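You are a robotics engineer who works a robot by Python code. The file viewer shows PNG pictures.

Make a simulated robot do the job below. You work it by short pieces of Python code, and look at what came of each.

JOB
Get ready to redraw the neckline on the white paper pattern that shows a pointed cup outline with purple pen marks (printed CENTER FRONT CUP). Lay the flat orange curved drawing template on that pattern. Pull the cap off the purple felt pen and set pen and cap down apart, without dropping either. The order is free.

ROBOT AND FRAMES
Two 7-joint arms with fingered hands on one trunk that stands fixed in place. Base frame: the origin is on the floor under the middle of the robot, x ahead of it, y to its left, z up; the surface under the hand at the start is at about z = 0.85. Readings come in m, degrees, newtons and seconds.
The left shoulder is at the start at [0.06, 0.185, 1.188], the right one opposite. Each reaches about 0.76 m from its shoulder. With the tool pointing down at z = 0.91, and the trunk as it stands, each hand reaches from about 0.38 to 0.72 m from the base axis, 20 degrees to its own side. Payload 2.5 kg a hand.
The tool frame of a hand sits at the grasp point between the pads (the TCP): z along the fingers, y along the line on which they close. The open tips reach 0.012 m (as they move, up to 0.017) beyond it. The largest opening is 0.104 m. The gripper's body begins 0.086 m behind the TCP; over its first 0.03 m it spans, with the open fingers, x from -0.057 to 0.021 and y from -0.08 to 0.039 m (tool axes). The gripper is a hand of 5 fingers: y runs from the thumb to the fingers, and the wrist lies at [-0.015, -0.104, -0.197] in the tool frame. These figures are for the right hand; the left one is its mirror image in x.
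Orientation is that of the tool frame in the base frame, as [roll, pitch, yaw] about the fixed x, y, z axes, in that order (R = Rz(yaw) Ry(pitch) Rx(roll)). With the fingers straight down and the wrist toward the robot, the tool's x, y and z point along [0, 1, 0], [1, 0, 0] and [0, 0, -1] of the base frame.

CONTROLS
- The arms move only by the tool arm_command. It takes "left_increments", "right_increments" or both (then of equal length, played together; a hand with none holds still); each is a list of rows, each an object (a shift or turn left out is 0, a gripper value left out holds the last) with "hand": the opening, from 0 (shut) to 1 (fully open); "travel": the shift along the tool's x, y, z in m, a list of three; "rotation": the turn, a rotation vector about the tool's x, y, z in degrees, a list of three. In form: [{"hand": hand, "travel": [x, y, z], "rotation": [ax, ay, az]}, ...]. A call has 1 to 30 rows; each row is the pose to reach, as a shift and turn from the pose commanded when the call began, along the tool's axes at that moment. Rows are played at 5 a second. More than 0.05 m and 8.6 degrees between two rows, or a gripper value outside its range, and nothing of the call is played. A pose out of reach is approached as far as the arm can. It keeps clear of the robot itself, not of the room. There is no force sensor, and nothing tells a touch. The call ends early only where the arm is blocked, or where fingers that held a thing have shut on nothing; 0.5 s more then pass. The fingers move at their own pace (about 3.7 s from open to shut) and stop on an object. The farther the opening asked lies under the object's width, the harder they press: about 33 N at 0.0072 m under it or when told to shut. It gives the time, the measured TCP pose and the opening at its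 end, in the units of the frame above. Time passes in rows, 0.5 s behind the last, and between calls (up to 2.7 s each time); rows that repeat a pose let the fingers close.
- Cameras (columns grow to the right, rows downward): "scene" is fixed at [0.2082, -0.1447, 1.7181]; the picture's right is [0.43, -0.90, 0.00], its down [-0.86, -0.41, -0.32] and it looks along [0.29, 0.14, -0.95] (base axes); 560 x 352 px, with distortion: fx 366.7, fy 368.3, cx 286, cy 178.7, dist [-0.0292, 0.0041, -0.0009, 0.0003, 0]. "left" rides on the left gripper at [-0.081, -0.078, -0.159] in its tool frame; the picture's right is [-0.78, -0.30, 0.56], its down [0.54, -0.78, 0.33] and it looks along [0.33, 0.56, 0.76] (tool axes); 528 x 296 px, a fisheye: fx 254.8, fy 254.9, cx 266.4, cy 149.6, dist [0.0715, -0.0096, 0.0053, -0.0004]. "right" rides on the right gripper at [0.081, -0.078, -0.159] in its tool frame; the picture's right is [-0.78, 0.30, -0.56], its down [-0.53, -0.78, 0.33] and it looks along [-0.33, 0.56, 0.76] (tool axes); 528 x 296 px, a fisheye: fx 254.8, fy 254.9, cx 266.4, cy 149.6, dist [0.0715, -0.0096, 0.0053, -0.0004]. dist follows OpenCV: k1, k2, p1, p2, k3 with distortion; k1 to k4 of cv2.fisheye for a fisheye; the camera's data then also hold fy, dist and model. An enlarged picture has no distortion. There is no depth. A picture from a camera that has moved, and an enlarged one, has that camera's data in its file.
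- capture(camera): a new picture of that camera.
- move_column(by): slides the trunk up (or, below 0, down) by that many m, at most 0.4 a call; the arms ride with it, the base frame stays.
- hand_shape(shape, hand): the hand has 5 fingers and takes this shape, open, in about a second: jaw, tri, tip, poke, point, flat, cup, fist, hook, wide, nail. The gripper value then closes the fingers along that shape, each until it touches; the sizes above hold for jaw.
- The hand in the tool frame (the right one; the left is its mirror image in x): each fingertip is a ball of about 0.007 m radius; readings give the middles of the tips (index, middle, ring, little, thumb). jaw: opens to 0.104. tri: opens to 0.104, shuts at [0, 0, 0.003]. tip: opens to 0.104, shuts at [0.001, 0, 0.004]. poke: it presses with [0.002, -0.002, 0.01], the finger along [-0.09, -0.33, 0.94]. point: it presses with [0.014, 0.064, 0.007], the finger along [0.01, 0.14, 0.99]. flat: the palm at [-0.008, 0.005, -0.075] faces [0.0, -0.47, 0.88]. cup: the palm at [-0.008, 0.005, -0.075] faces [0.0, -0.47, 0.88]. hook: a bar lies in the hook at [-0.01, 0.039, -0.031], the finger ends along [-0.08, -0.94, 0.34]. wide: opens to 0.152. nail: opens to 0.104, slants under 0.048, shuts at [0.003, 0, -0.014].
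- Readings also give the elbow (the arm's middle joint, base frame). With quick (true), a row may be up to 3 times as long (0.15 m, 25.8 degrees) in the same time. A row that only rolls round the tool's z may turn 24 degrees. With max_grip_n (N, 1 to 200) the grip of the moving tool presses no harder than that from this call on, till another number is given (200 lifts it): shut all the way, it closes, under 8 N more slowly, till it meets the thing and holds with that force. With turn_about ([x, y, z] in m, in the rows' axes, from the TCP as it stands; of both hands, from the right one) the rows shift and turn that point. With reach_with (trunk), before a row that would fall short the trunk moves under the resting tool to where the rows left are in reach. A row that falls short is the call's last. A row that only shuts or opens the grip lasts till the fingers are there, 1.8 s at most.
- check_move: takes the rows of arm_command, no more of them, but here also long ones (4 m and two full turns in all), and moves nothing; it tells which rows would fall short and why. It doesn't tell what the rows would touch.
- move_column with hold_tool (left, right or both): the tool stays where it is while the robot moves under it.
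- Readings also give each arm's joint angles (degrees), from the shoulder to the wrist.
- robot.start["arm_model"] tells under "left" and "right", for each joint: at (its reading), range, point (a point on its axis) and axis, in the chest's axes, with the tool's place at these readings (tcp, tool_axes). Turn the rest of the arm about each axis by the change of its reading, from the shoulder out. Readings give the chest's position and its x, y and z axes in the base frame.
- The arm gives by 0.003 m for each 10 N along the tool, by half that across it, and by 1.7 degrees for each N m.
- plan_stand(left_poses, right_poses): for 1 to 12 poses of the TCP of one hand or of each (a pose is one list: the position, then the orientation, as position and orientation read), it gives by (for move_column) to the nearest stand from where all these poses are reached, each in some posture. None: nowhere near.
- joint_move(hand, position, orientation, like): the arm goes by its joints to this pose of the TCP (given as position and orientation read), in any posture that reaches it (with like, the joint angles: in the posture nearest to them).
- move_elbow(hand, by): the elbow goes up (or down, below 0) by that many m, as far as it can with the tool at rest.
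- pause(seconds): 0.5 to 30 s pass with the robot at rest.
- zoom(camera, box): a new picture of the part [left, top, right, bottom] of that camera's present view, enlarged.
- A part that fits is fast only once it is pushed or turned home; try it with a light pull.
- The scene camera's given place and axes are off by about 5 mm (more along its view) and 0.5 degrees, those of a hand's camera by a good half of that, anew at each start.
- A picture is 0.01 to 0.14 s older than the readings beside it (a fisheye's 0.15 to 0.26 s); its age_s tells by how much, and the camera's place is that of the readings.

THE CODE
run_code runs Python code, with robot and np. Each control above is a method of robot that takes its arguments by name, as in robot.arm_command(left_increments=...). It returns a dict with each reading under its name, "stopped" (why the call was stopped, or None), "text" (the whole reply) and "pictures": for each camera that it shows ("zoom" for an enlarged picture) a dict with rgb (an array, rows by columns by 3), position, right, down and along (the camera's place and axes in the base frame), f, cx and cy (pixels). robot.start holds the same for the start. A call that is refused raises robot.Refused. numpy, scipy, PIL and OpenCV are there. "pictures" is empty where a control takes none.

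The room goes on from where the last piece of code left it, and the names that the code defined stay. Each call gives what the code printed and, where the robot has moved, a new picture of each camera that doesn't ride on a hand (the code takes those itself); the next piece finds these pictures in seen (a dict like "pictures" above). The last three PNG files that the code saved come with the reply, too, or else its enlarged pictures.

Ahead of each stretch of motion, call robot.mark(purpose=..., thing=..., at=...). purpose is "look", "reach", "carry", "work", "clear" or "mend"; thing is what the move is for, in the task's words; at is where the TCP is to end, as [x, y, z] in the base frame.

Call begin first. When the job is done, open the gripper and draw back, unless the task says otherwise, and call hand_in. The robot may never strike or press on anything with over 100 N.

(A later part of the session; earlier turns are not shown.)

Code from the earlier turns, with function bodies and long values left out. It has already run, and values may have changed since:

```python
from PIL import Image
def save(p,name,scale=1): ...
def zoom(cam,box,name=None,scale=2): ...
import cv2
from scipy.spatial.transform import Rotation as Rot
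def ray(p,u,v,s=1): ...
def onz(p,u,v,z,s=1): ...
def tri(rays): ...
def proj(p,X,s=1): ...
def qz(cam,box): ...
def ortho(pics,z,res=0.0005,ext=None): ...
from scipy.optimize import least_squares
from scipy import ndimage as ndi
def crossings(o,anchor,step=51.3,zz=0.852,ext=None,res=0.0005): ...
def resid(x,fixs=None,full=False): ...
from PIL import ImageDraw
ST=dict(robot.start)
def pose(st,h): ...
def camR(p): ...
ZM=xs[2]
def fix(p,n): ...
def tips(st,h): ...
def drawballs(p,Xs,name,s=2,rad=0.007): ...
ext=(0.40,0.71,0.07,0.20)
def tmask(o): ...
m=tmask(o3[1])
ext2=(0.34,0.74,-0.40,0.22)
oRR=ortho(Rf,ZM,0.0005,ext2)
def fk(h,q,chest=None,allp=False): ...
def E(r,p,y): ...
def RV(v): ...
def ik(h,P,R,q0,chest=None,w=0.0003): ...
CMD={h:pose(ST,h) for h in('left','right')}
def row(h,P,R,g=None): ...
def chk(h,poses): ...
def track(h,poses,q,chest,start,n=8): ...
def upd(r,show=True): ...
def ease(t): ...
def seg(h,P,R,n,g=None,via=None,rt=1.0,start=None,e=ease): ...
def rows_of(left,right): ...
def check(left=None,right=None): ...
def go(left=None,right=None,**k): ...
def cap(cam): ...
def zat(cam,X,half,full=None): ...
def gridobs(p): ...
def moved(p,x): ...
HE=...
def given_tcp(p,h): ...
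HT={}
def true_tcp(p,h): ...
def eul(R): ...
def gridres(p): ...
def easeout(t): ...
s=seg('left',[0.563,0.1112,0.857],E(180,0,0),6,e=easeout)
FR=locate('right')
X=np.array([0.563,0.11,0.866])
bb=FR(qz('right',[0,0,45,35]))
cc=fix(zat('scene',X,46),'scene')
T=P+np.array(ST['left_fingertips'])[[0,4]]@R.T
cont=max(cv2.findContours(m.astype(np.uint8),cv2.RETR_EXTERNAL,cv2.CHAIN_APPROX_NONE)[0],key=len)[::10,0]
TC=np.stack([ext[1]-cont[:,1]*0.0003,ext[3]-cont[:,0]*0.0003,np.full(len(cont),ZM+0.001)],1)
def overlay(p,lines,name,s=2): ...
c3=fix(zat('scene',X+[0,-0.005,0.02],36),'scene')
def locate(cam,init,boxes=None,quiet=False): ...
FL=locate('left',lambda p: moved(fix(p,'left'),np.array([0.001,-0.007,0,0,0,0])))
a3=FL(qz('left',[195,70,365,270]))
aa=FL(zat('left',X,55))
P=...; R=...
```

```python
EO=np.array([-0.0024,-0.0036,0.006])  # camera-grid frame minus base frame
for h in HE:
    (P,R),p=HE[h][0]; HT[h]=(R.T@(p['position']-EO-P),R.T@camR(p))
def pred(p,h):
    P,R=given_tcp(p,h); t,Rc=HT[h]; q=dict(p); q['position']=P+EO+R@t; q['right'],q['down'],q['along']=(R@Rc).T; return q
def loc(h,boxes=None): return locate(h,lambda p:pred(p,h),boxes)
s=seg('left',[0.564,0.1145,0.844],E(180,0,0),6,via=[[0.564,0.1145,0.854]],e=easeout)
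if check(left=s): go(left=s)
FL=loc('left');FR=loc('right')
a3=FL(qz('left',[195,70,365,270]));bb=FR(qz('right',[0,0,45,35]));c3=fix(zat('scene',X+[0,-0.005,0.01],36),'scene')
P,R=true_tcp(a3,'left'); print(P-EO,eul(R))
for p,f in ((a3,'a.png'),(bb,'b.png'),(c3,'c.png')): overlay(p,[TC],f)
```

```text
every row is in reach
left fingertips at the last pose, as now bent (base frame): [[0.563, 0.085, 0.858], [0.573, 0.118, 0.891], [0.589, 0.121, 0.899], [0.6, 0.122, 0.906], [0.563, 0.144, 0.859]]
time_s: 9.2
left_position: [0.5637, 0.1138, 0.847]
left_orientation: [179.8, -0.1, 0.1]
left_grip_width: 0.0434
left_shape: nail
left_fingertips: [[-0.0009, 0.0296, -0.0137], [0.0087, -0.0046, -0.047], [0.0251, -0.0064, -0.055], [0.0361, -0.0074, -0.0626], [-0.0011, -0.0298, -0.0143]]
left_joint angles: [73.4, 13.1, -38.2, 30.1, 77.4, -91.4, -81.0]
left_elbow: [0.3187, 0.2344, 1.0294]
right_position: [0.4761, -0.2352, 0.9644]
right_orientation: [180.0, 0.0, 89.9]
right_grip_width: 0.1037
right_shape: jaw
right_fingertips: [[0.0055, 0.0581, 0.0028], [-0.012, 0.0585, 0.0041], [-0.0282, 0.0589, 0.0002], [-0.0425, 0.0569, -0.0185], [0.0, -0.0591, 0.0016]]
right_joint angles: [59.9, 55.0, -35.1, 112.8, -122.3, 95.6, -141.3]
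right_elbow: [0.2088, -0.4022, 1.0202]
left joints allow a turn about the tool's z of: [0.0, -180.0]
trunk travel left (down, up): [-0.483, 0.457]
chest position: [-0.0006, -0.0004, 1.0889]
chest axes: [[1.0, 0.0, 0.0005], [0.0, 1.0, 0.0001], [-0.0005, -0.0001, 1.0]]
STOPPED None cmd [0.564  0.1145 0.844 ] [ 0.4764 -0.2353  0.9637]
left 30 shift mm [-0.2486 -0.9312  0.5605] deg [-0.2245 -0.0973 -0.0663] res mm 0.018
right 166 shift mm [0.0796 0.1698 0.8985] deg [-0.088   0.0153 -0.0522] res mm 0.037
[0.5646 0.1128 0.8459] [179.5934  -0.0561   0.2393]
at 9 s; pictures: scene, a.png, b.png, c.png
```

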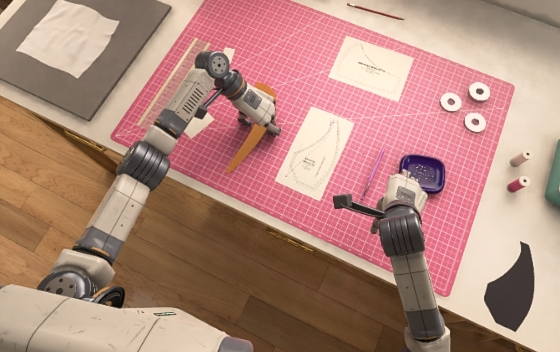

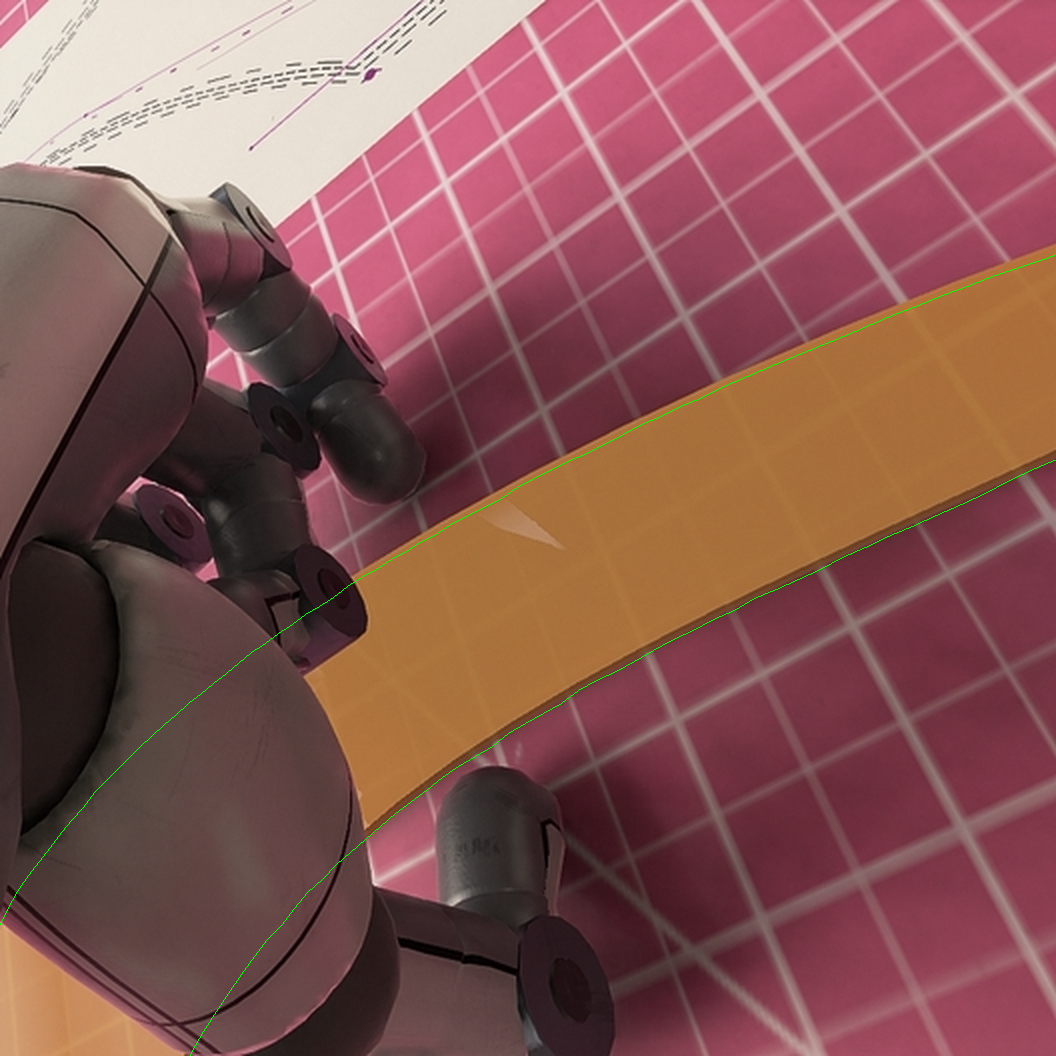

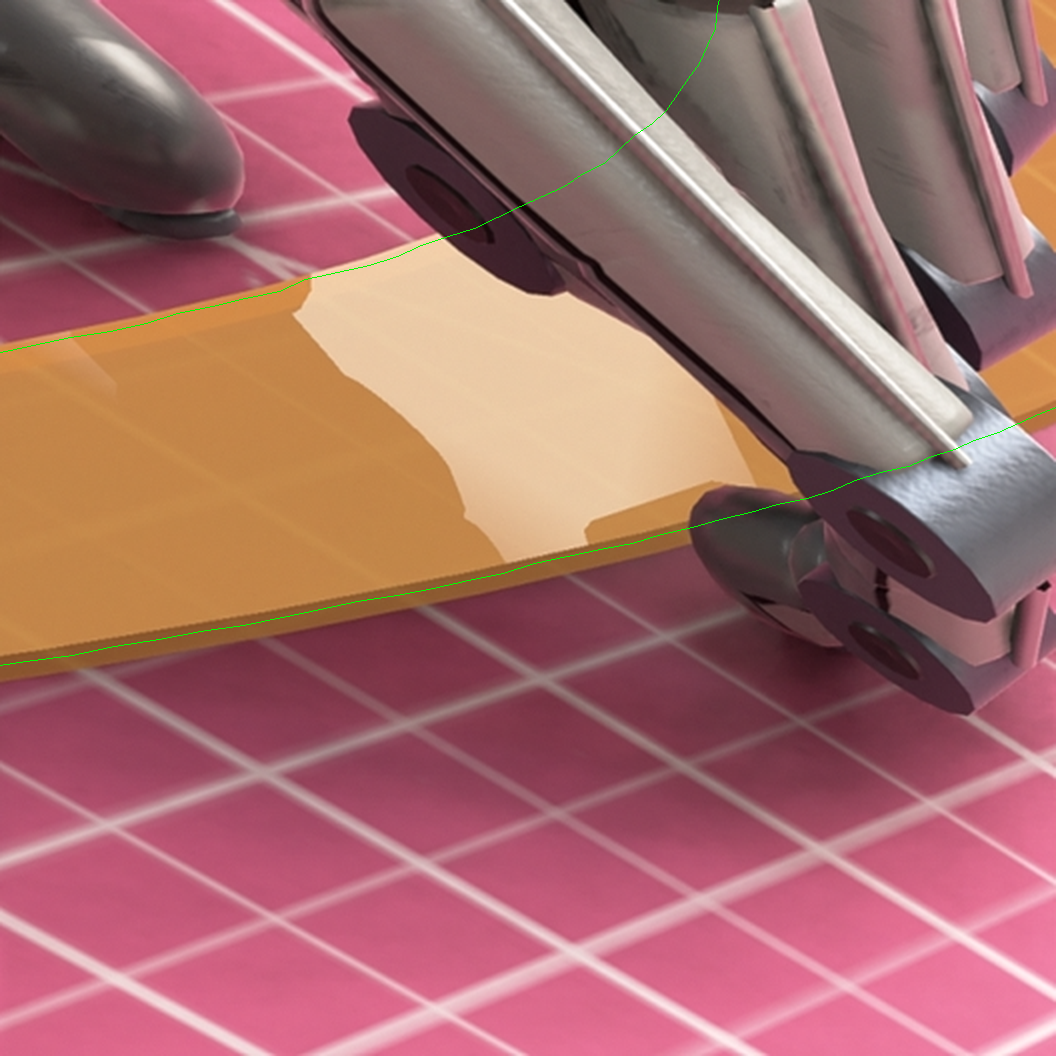

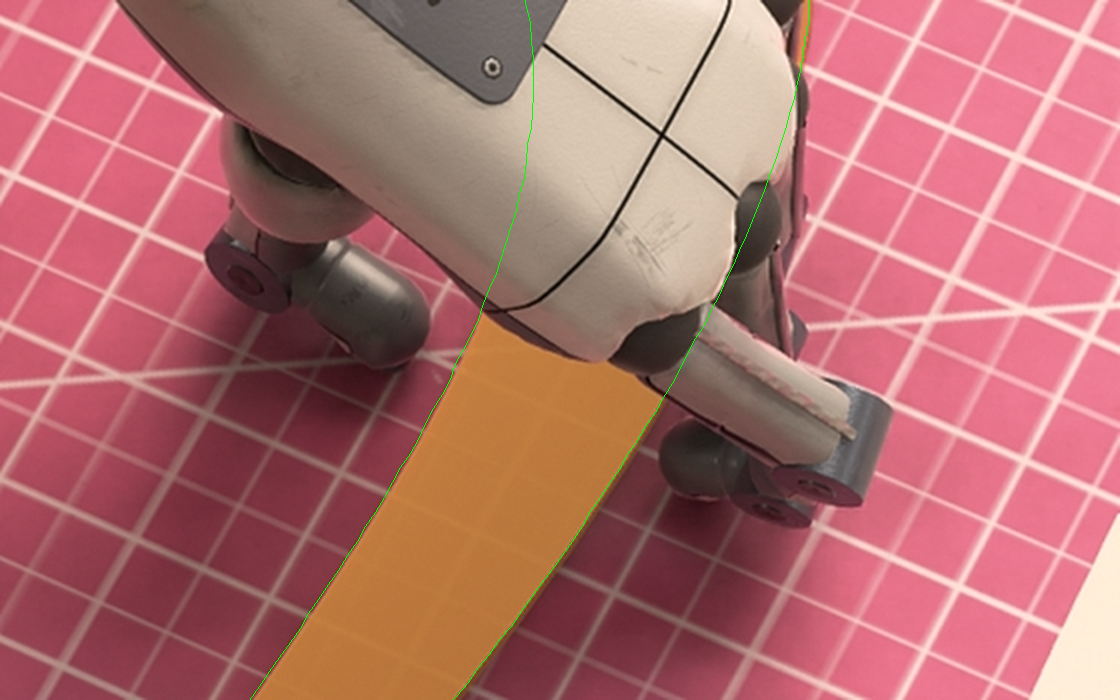

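```python
print('pip',tri([ray(a3,263,221,2),ray(bb,892,542,2),ray(c3,816,485,2)]))
print('dip',tri([ray(a3,364,346,2),ray(bb,884,650,2),ray(c3,768,509,2)]))
Xi=tri([ray(a3,379,457,2),ray(bb,780,558,2),ray(c3,698,458,2)]);print(Xi)
Xt=tri([ray(a3,499,825,2),ray(bb,135,135,2),ray(c3,385,319,2)]);print(Xt)
b4=FR(qz('right',[22,8,46,30]));a4=FL(qz('left',[235,125,285,175]));c4=fix(zat('scene',Xi[0]+[0,0.025,0],22),'scene')
for p,f in ((a4,'a.png'),(b4,'b.png'),(c4,'c.png')): drawballs(p,[Xi[0],Xt[0]],f,rad=0.0065)
```

```text
pip (array([0.5516, 0.0543, 0.8941]), array([0.0005, 0.0002, 0.0006]))
dip (array([0.5542, 0.0651, 0.871 ]), array([0.0004, 0.0002, 0.0004]))
(array([0.5599, 0.0811, 0.8663]), array([0.0001, 0.0001, 0.    ]))
(array([0.5614, 0.1394, 0.8641]), array([0.0004, 0.0005, 0.0007]))
at 9 s; pictures: a.png, b.png, c.png
```

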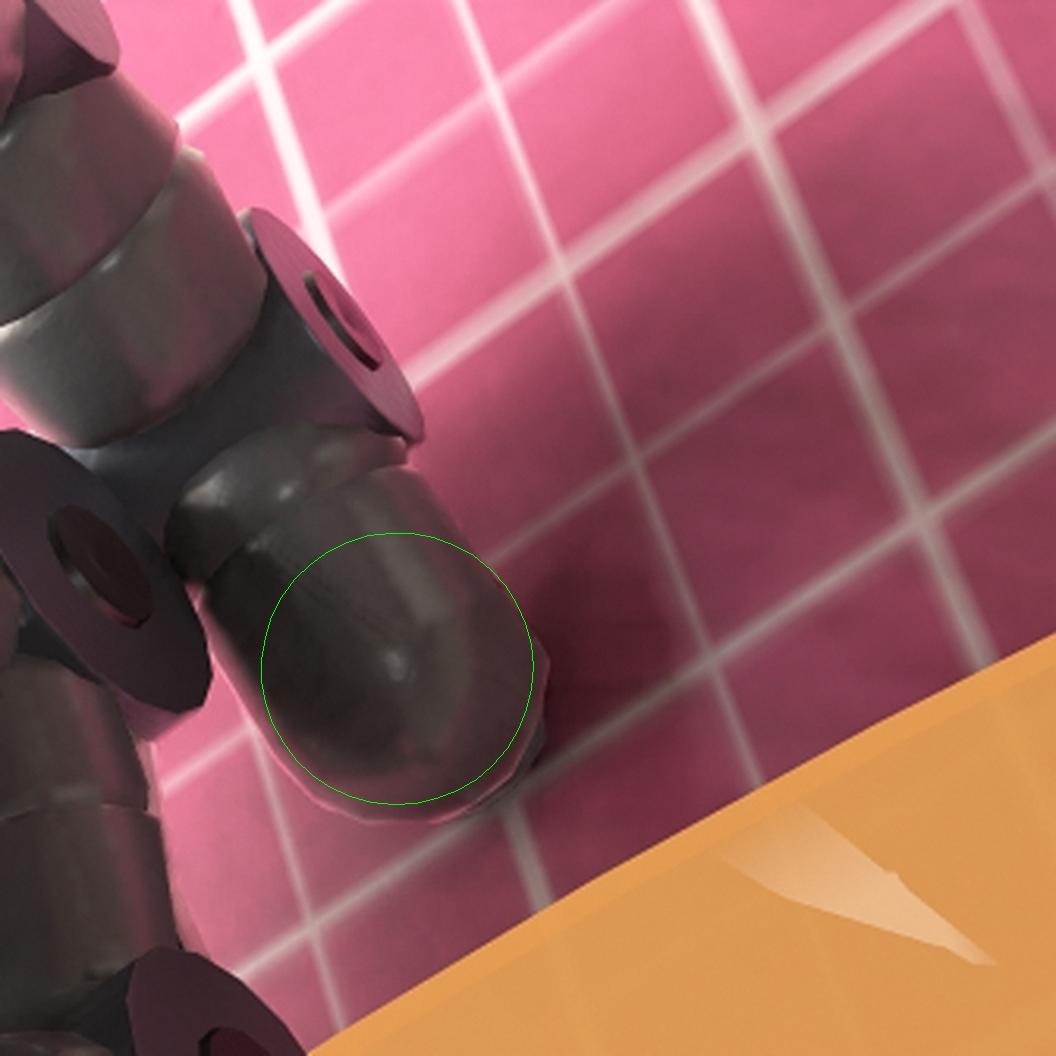

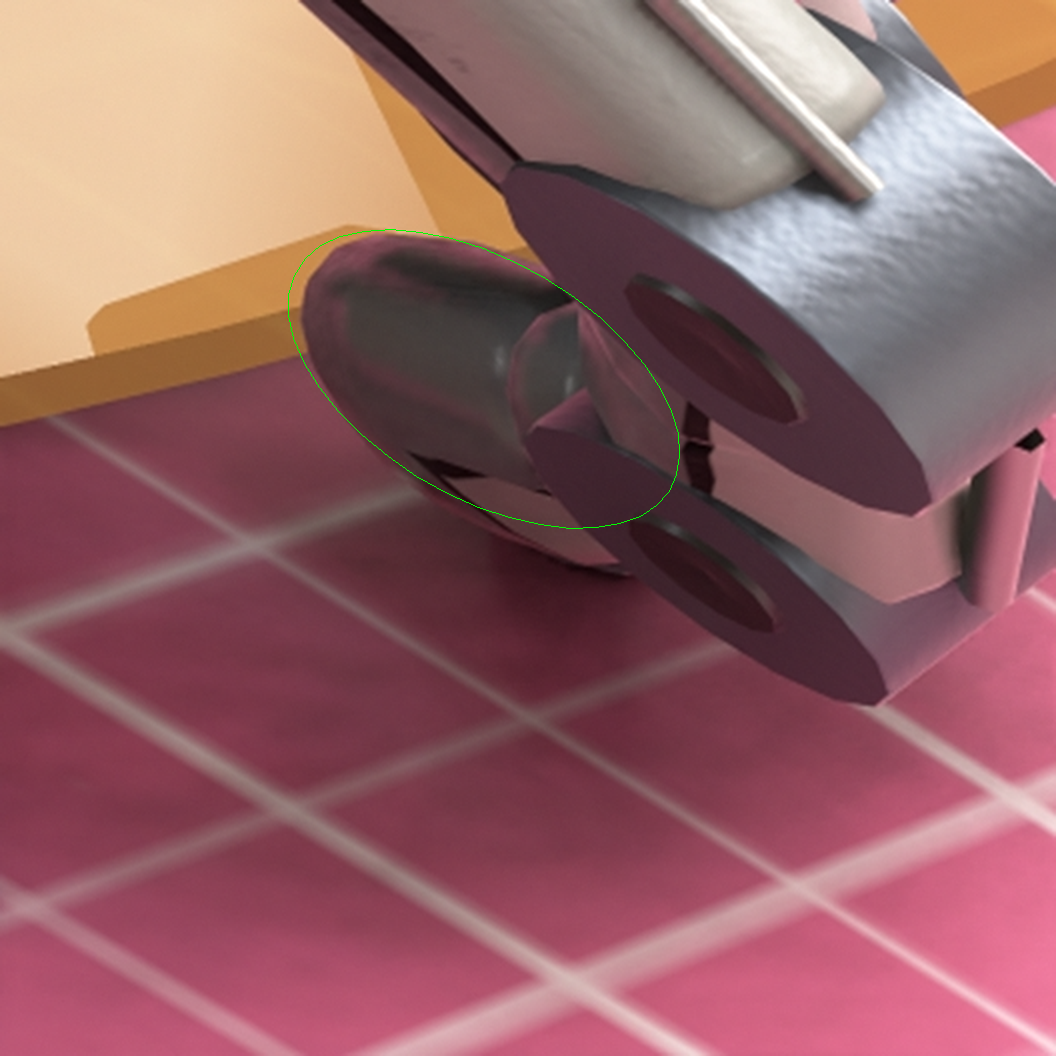

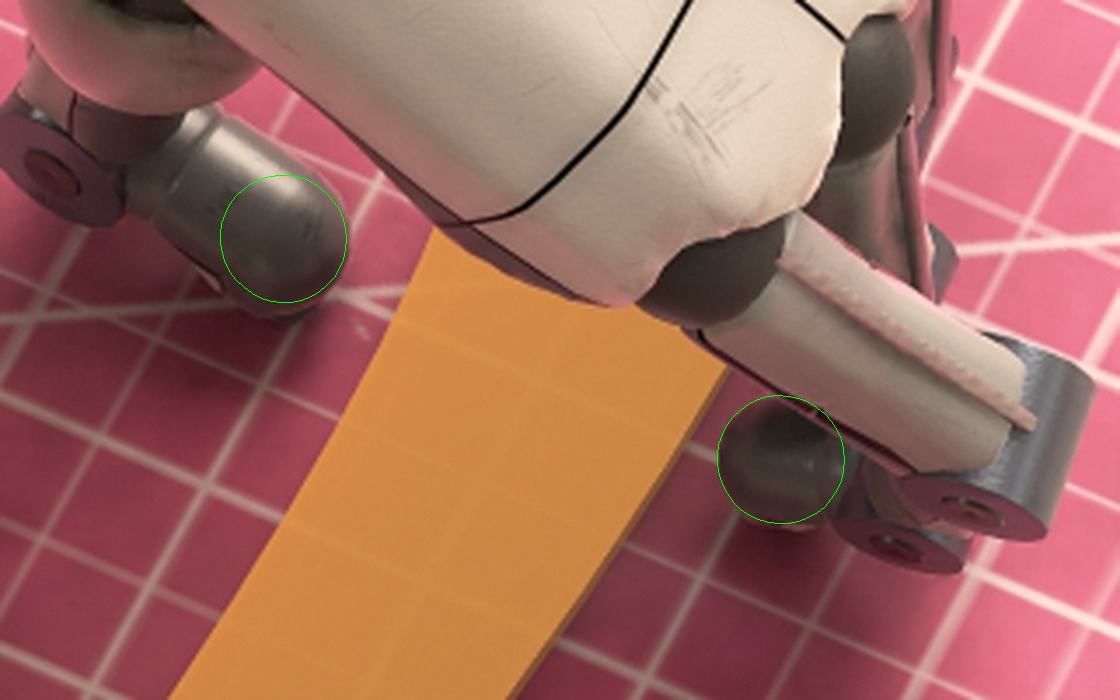

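```python
Pg=CMD['left'][0].copy()
s=[(Pg,E(180.8,0,0),0.0),(Pg,E(180.8,0,0),0.0)]
go(left=s,max_grip_n=5)
def look_left(boxr=[0,0,45,35]):
    global FL,FR,a3,bb
    FL=loc('left');FR=loc('right')
    a3=FL(qz('left',[195,90,355,250]));bb=FR(qz('right',boxr))
    P,R=true_tcp(a3,'left'); print(P-EO,eul(R))
    for p,f in ((a3,'a.png'),(bb,'b.png')): overlay(p,[TC],f)
look_left()
```

```text
time_s: 10.1
left_position: [0.5658, 0.1134, 0.8455]
left_orientation: [-179.3, -0.2, 0.2]
left_grip_width: 0.0325
left_shape: nail
left_fingertips: [[-0.0027, 0.0201, -0.0147], [0.0087, -0.0046, -0.047], [0.0251, -0.0064, -0.055], [0.0361, -0.0074, -0.0626], [-0.0014, -0.0246, -0.015]]
left_joint angles: [73.6, 12.8, -38.8, 30.1, 76.8, -91.3, -80.6]
left_elbow: [0.3206, 0.2327, 1.0292]
right_position: [0.4762, -0.2353, 0.9643]
right_orientation: [180.0, 0.0, 89.9]
right_grip_width: 0.1037
right_shape: jaw
right_fingertips: [[0.0055, 0.0581, 0.0028], [-0.012, 0.0585, 0.0041], [-0.0282, 0.0589, 0.0002], [-0.0425, 0.0569, -0.0185], [0.0, -0.0591, 0.0016]]
right_joint angles: [59.9, 55.0, -35.1, 112.8, -122.3, 95.7, -141.3]
right_elbow: [0.2088, -0.4022, 1.0202]
left joints allow a turn about the tool's z of: [0.0, -180.0]
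trunk travel left (down, up): [-0.483, 0.457]
chest position: [-0.0004, -0.0004, 1.0888]
chest axes: [[1.0, 0.0, 0.0003], [0.0, 1.0, 0.0002], [-0.0003, -0.0002, 1.0]]
STOPPED None cmd [0.564  0.1145 0.844 ] [ 0.4764 -0.2353  0.9637]
left 31 shift mm [-0.6142 -1.8141  1.0813] deg [-0.0833 -0.0436 -0.1333] res mm 0.017
right 166 shift mm [-0.0791  0.1354  0.902 ] deg [-0.0868  0.0057 -0.0532] res mm 0.036
[0.5653 0.1121 0.8457] [-179.3071   -0.1717    0.1811]
at 10 s; pictures: scene, a.png, b.png
```

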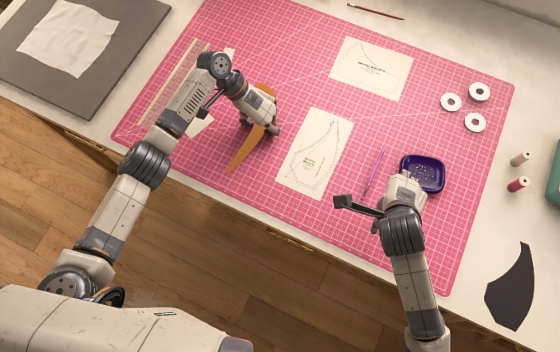

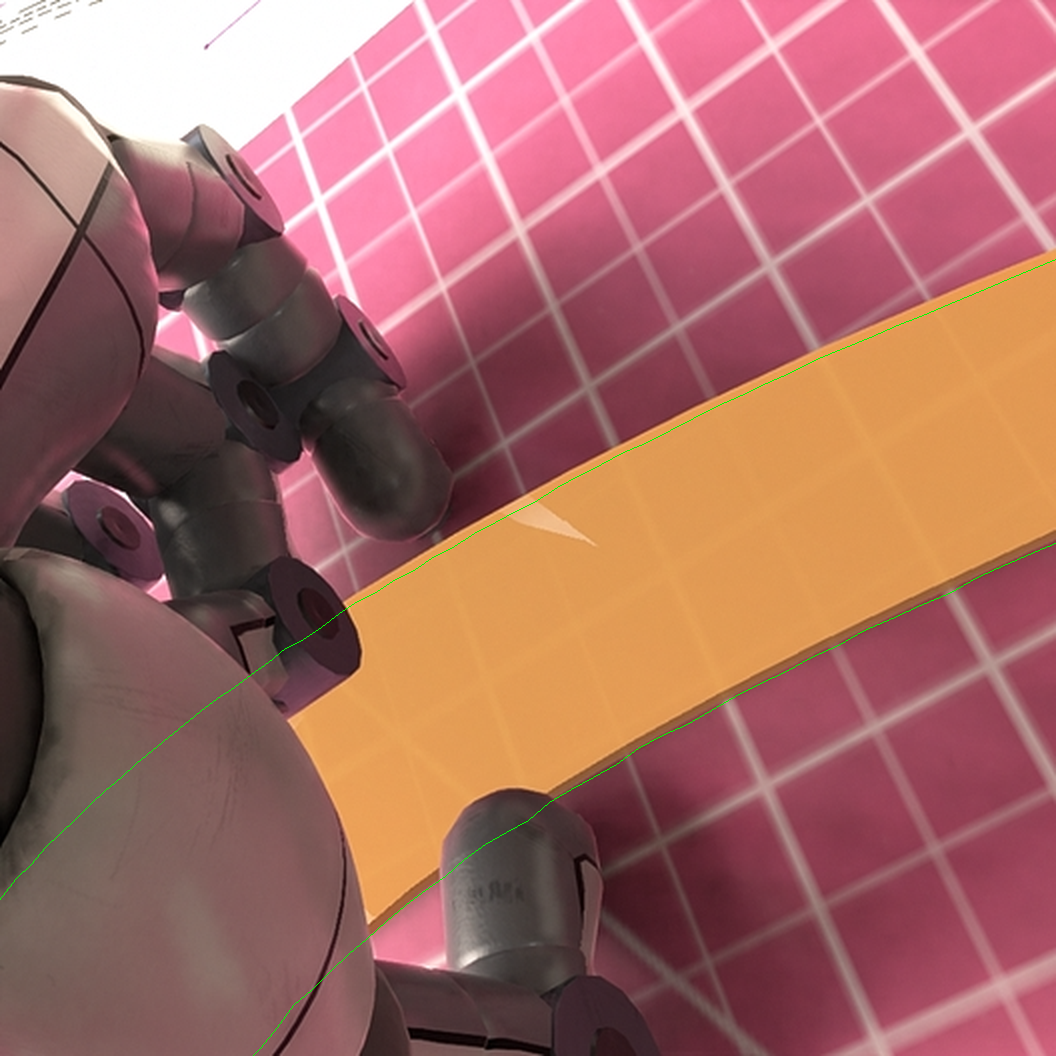

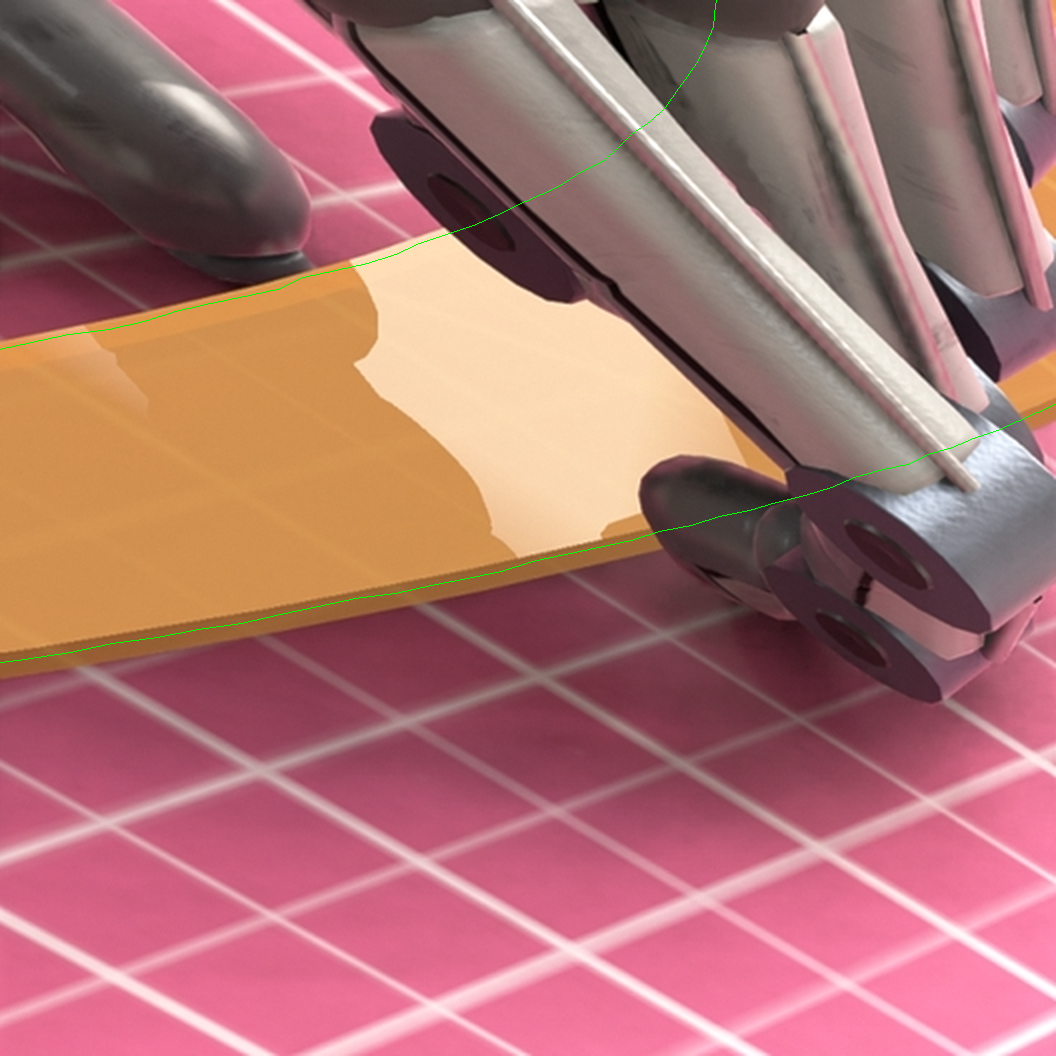

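```python
go(left=[(Pg,E(180.8,0,0),0.0)]*2,max_grip_n=5)
look_left()
```

```text
time_s: 11.0
left_position: [0.5649, 0.1149, 0.8466]
left_orientation: [-179.3, -0.2, 0.2]
left_grip_width: 0.028
left_shape: nail
left_fingertips: [[-0.0028, 0.0164, -0.0151], [0.0094, -0.0035, -0.0477], [0.0252, -0.0071, -0.0561], [0.0374, -0.0081, -0.0622], [-0.0009, -0.0287, -0.0139]]
left_joint angles: [73.6, 12.8, -38.8, 30.2, 76.8, -91.4, -80.6]
left_elbow: [0.3206, 0.2327, 1.0292]
right_position: [0.4761, -0.2352, 0.9645]
right_orientation: [180.0, 0.0, 89.9]
right_grip_width: 0.1037
right_shape: jaw
right_fingertips: [[0.0055, 0.0581, 0.0028], [-0.012, 0.0585, 0.0041], [-0.0282, 0.0589, 0.0002], [-0.0425, 0.0569, -0.0185], [0.0, -0.0591, 0.0016]]
right_joint angles: [59.9, 55.0, -35.1, 112.8, -122.3, 95.7, -141.3]
right_elbow: [0.2088, -0.4022, 1.0202]
left joints allow a turn about the tool's z of: [0.0, -180.0]
trunk travel left (down, up): [-0.483, 0.457]
chest position: [-0.0006, -0.0003, 1.0889]
chest axes: [[1.0, 0.0, 0.0005], [0.0, 1.0, 0.0], [-0.0005, 0.0, 1.0]]
STOPPED None cmd [0.564  0.1145 0.844 ] [ 0.4764 -0.2353  0.9637]
left 33 shift mm [-0.311  -2.9963  1.0756] deg [-0.1289 -0.0045 -0.1276] res mm 0.018
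right 167 shift mm [ 0.0622 -0.1468  0.9267] deg [-0.0685  0.0079 -0.0537] res mm 0.037
[0.5652 0.1119 0.8461] [-179.3256   -0.1644    0.2016]
at 11 s; pictures: scene, a.png, b.png
```

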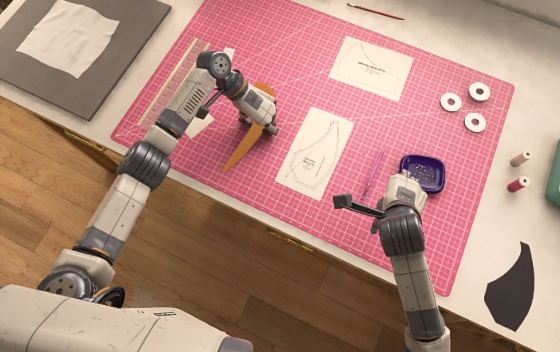

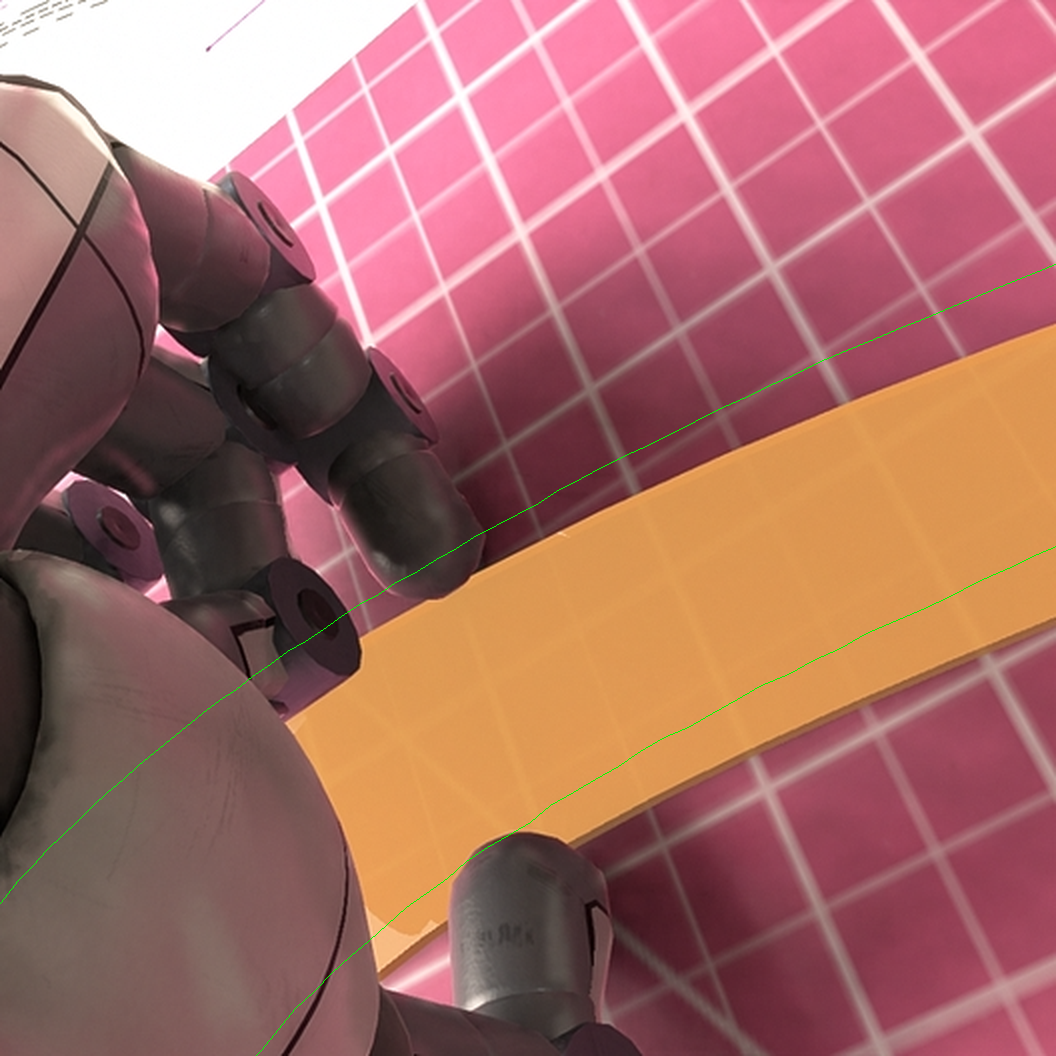

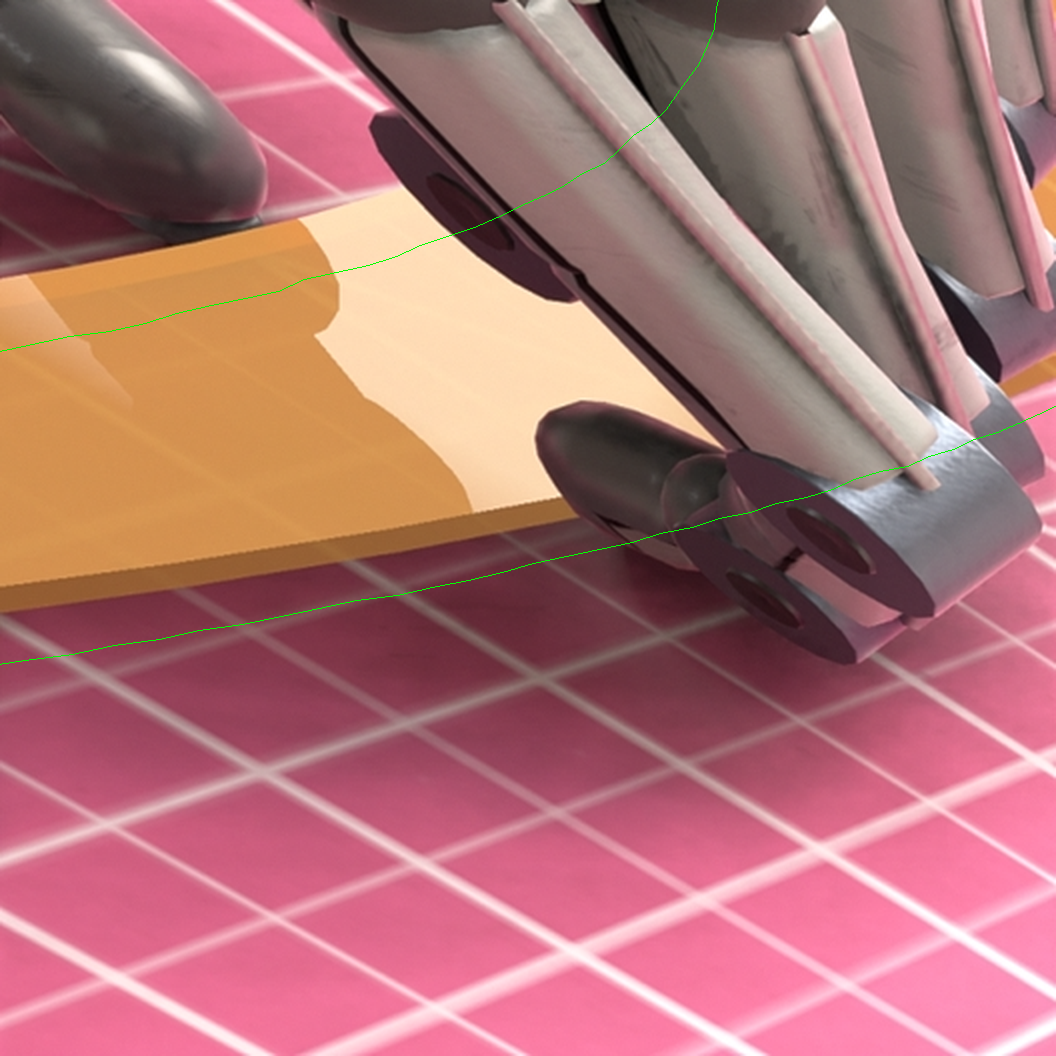

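```python
robot.mark(purpose='carry',thing='orange curved drawing template',at=[0.549,-0.062,0.847])
go(left=[(Pg+[0,0,d],E(180.8,0,0),0.0) for d in (0.005,0.012,0.020,0.024)])
look_left([0,0,60,45])
c3=fix(zat('scene',np.array([0.56,0.11,0.87]),90),'scene'); overlay(c3,[TC],'c.png')
```

```text
time_s: 12.1
left_position: [0.5644, 0.114, 0.8687]
left_orientation: [-179.0, 0.0, 0.3]
left_grip_width: 0.0263
left_shape: nail
left_fingertips: [[-0.0019, 0.0166, -0.0129], [0.0088, -0.0026, -0.0571], [0.0247, -0.0061, -0.0633], [0.0371, -0.0058, -0.0696], [-0.0021, -0.0259, -0.0146]]
left_joint angles: [75.1, 13.5, -38.3, 32.6, 76.7, -93.8, -77.8]
left_elbow: [0.3178, 0.2397, 1.0378]
right_position: [0.4764, -0.2352, 0.9644]
right_orientation: [180.0, 0.0, 89.9]
right_grip_width: 0.1037
right_shape: jaw
right_fingertips: [[0.0055, 0.0581, 0.0028], [-0.012, 0.0585, 0.0041], [-0.0282, 0.0589, 0.0002], [-0.0425, 0.0569, -0.0185], [0.0, -0.0591, 0.0016]]
right_joint angles: [59.9, 55.0, -35.1, 112.8, -122.3, 95.7, -141.3]
right_elbow: [0.2105, -0.3991, 1.0223]
left joints allow a turn about the tool's z of: [0.0, -180.0]
trunk travel left (down, up): [-0.483, 0.457]
chest position: [-0.0002, -0.0003, 1.0888]
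chest axes: [[1.0, 0.0, 0.0], [0.0, 1.0, 0.0], [0.0, 0.0, 1.0]]
STOPPED None cmd [0.564  0.1145 0.868 ] [ 0.4764 -0.2353  0.9637]
left 45 shift mm [-0.185  -1.9266 -2.4196] deg [ 0.0102  0.0028 -0.0458] res mm 0.017
right 171 shift mm [-0.0434  0.0422  0.9395] deg [-0.0839  0.0171 -0.056 ] res mm 0.035
[0.5643 0.1133 0.8647] [-178.9615   -0.0015    0.2108]
at 12 s; pictures: scene, a.png, b.png, c.png
```

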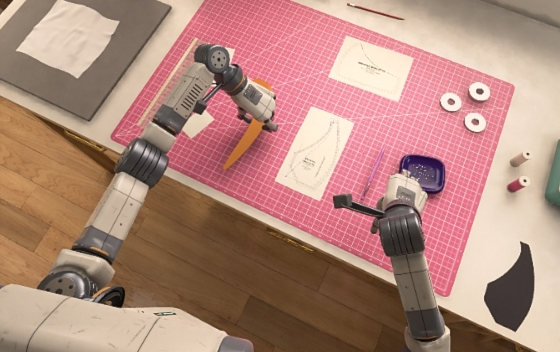

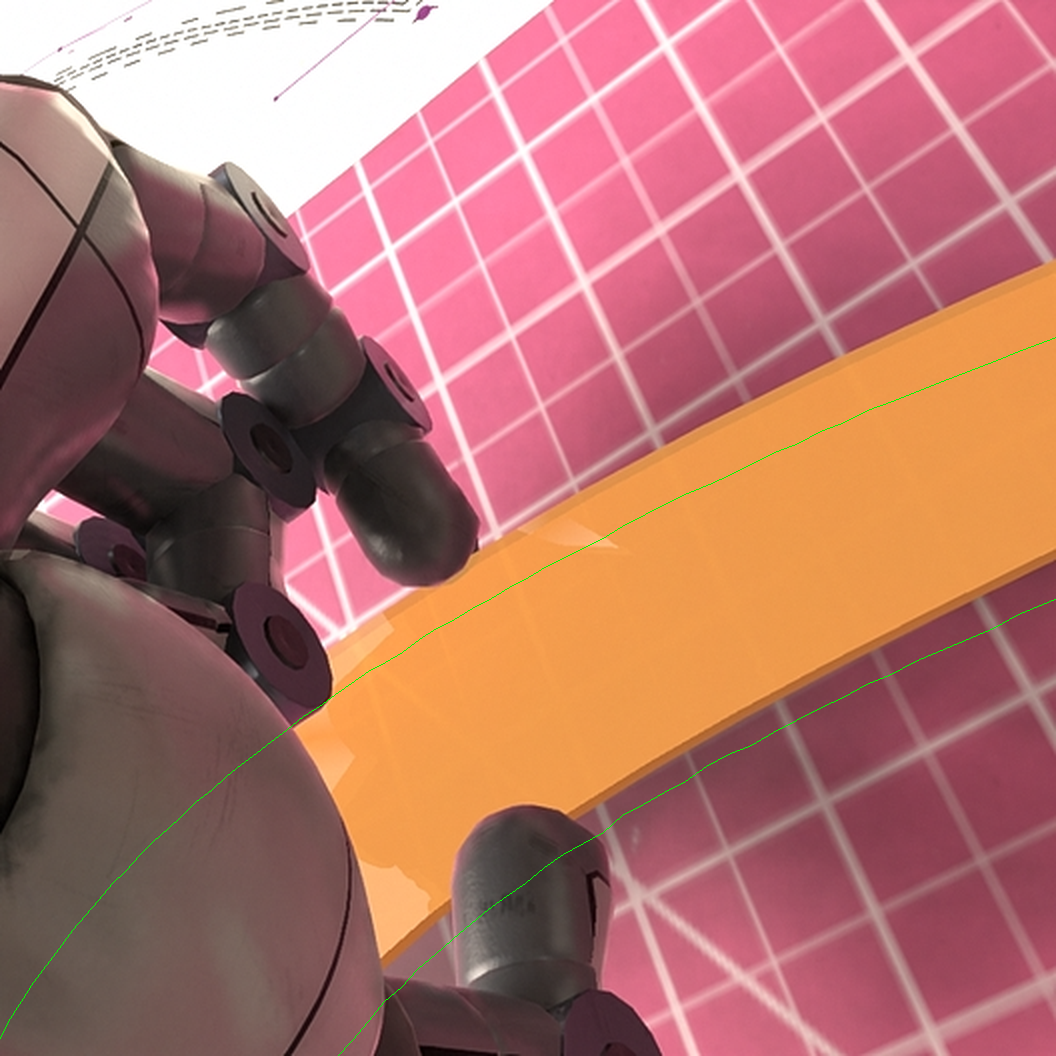

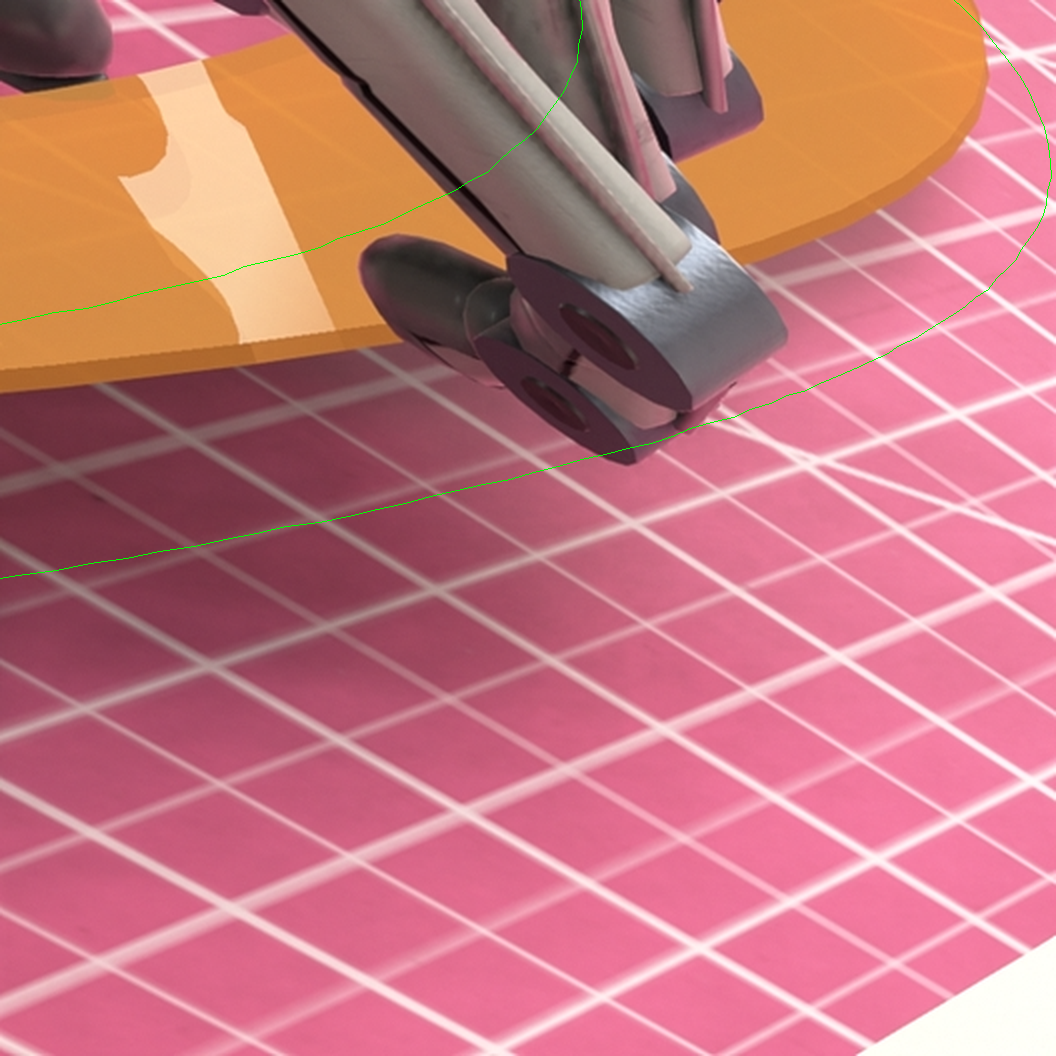

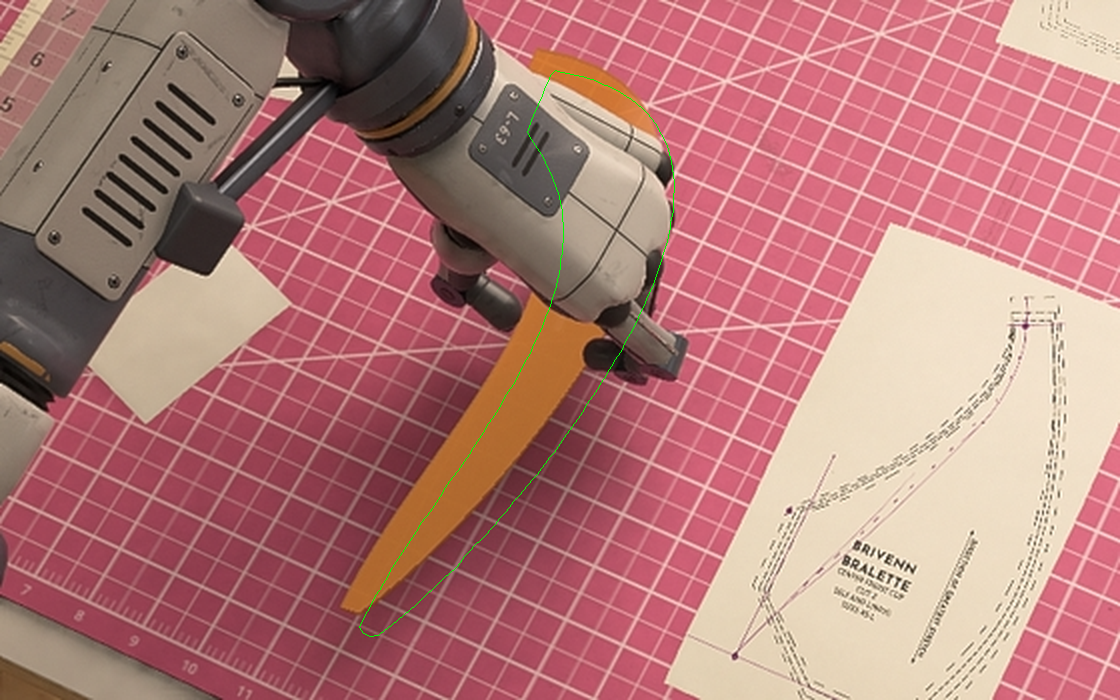

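```python
a5=FL(qz('left',[330,90,500,260])); b5=FR(qz('right',[20,0,90,40]))
views=[c3,a3,a5,bb,b5]
def omask(p):
    o=np.asarray(p['rgb']).astype(int); mm=((o[...,1]-o[...,2])>35)&((o[...,0]-o[...,1])>48)&(o[...,0]>130)
    return ndi.binary_opening(mm,iterations=1)
def pinkmask(p):
    o=np.asarray(p['rgb']).astype(int); return ((o[...,2]-o[...,1])>12)&((o[...,0]-o[...,1])>55)
edges=[]
for p in views:
    e=ndi.binary_dilation(omask(p),iterations=1)&ndi.binary_dilation(pinkmask(p),iterations=1); v,u=np.nonzero(e); k=slice(None,None,max(1,len(u)//150))
    edges.append((p['position'],np.array([ray(p,a_,b_)[1] for a_,b_ in zip(u[k],v[k])]))); print(len(u))
sdf=(ndi.distance_transform_edt(~m)-ndi.distance_transform_edt(m))*0.0003
C0=np.array([0.562,0.110,ZM+0.001])
def tres(x):
    R=Rot.from_rotvec(x[3:]).as_matrix(); out=[]
    for k,(o,d) in enumerate(edges):
        if len(d)==0: continue
        oo=R.T@(o-C0-x[:3]-([0,0,0.003] if k==0 else 0))+C0; dd=d@R; P=oo+dd*((C0[2]-oo[2])/dd[:,2])[:,None]
        out.append(ndi.map_coordinates(sdf,[(ext[1]-P[:,0])/0.0003,(ext[3]-P[:,1])/0.0003],order=1,mode='nearest')*1000)
    return np.concatenate(out)
s_=least_squares(tres,[0,0.003,0.019,0,0.03,0],loss='soft_l1',x_scale=[.001]*3+[.01]*3,diff_step=None)
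print(s_.x[:3],np.degrees(s_.x[3:]),np.median(np.abs(s_.fun)))
TN=Rot.from_rotvec(s_.x[3:]).apply(TC-C0)+C0+s_.x[:3]; print('height',TN[:,2].min()-ZM,TN[:,2].max()-ZM)
P,R=true_tcp(a3,'left'); TinH=(TN-P)@R
Pp=np.array([0.549,-0.062,0.8465])
TPl=TinH@E(180.8,0,0).T+Pp+EO+[0,-0.001,0]
im=Image.fromarray(oRR); d=ImageDraw.Draw(im); d.line([((ext2[3]-q[1])/0.0005,(ext2[1]-q[0])/0.0005) for q in TPl],fill=(0,160,0),width=2); im.save('a.png')
overlay(b5,[TN],'b.png',1);overlay(a5,[TN],'c.png',1)
for x in (0.549,0.552,0.555): print(x,chk('left',[([x,-0.062,0.872],E(180.8,0,0)),([x,-0.062,0.846],E(180.8,0,0))]),ik('left',np.array([x,-0.062,0.846]),E(180.8,0,0),np.array(ST['left_joint angles']),[0,0,1.0889]))
```

```text
0
12
80
26
1
[-0.0011  0.0038  0.019 ] [0.5126 2.7601 0.7162] 0.16197304191431383
height 0.014318635116065015 0.027086645186039315
0.549 every row is in reach
left fingertips at the last pose, as now bent (base frame): [[0.547, -0.079, 0.859], [0.558, -0.06, 0.903], [0.574, -0.057, 0.91], [0.586, -0.057, 0.915], [0.547, -0.036, 0.861]] (array([ 75.7771,  -8.0487, -42.4265,  24.5211,  72.3325, -80.2063, -67.519 ]), np.float64(1.7199419169682812e-07), np.float64(4.537623756595633e-05))
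0.552 every row is in reach
left fingertips at the last pose, as now bent (base frame): [[0.55, -0.079, 0.859], [0.561, -0.06, 0.903], [0.577, -0.057, 0.91], [0.589, -0.057, 0.915], [0.55, -0.036, 0.861]] (array([ 77.7892,  -9.7498, -42.0591,  19.1149,  72.7917, -79.4578, -70.2524]), np.float64(4.26690655592336e-07), np.float64(0.00012469292673515062))
0.555 every row is in reach
left fingertips at the last pose, as now bent (base frame): [[0.553, -0.079, 0.859], [0.564, -0.06, 0.903], [0.58, -0.057, 0.91], [0.592, -0.057, 0.915], [0.553, -0.036, 0.861]] (array([ 81.7557, -13.0229, -42.0785,   8.6823,  74.6361, -77.8418, -75.4987]), np.float64(0.00029788155207198383), np.float64(0.09456903253550207))
at 12 s; pictures: scene, a.png, b.png, c.png
```

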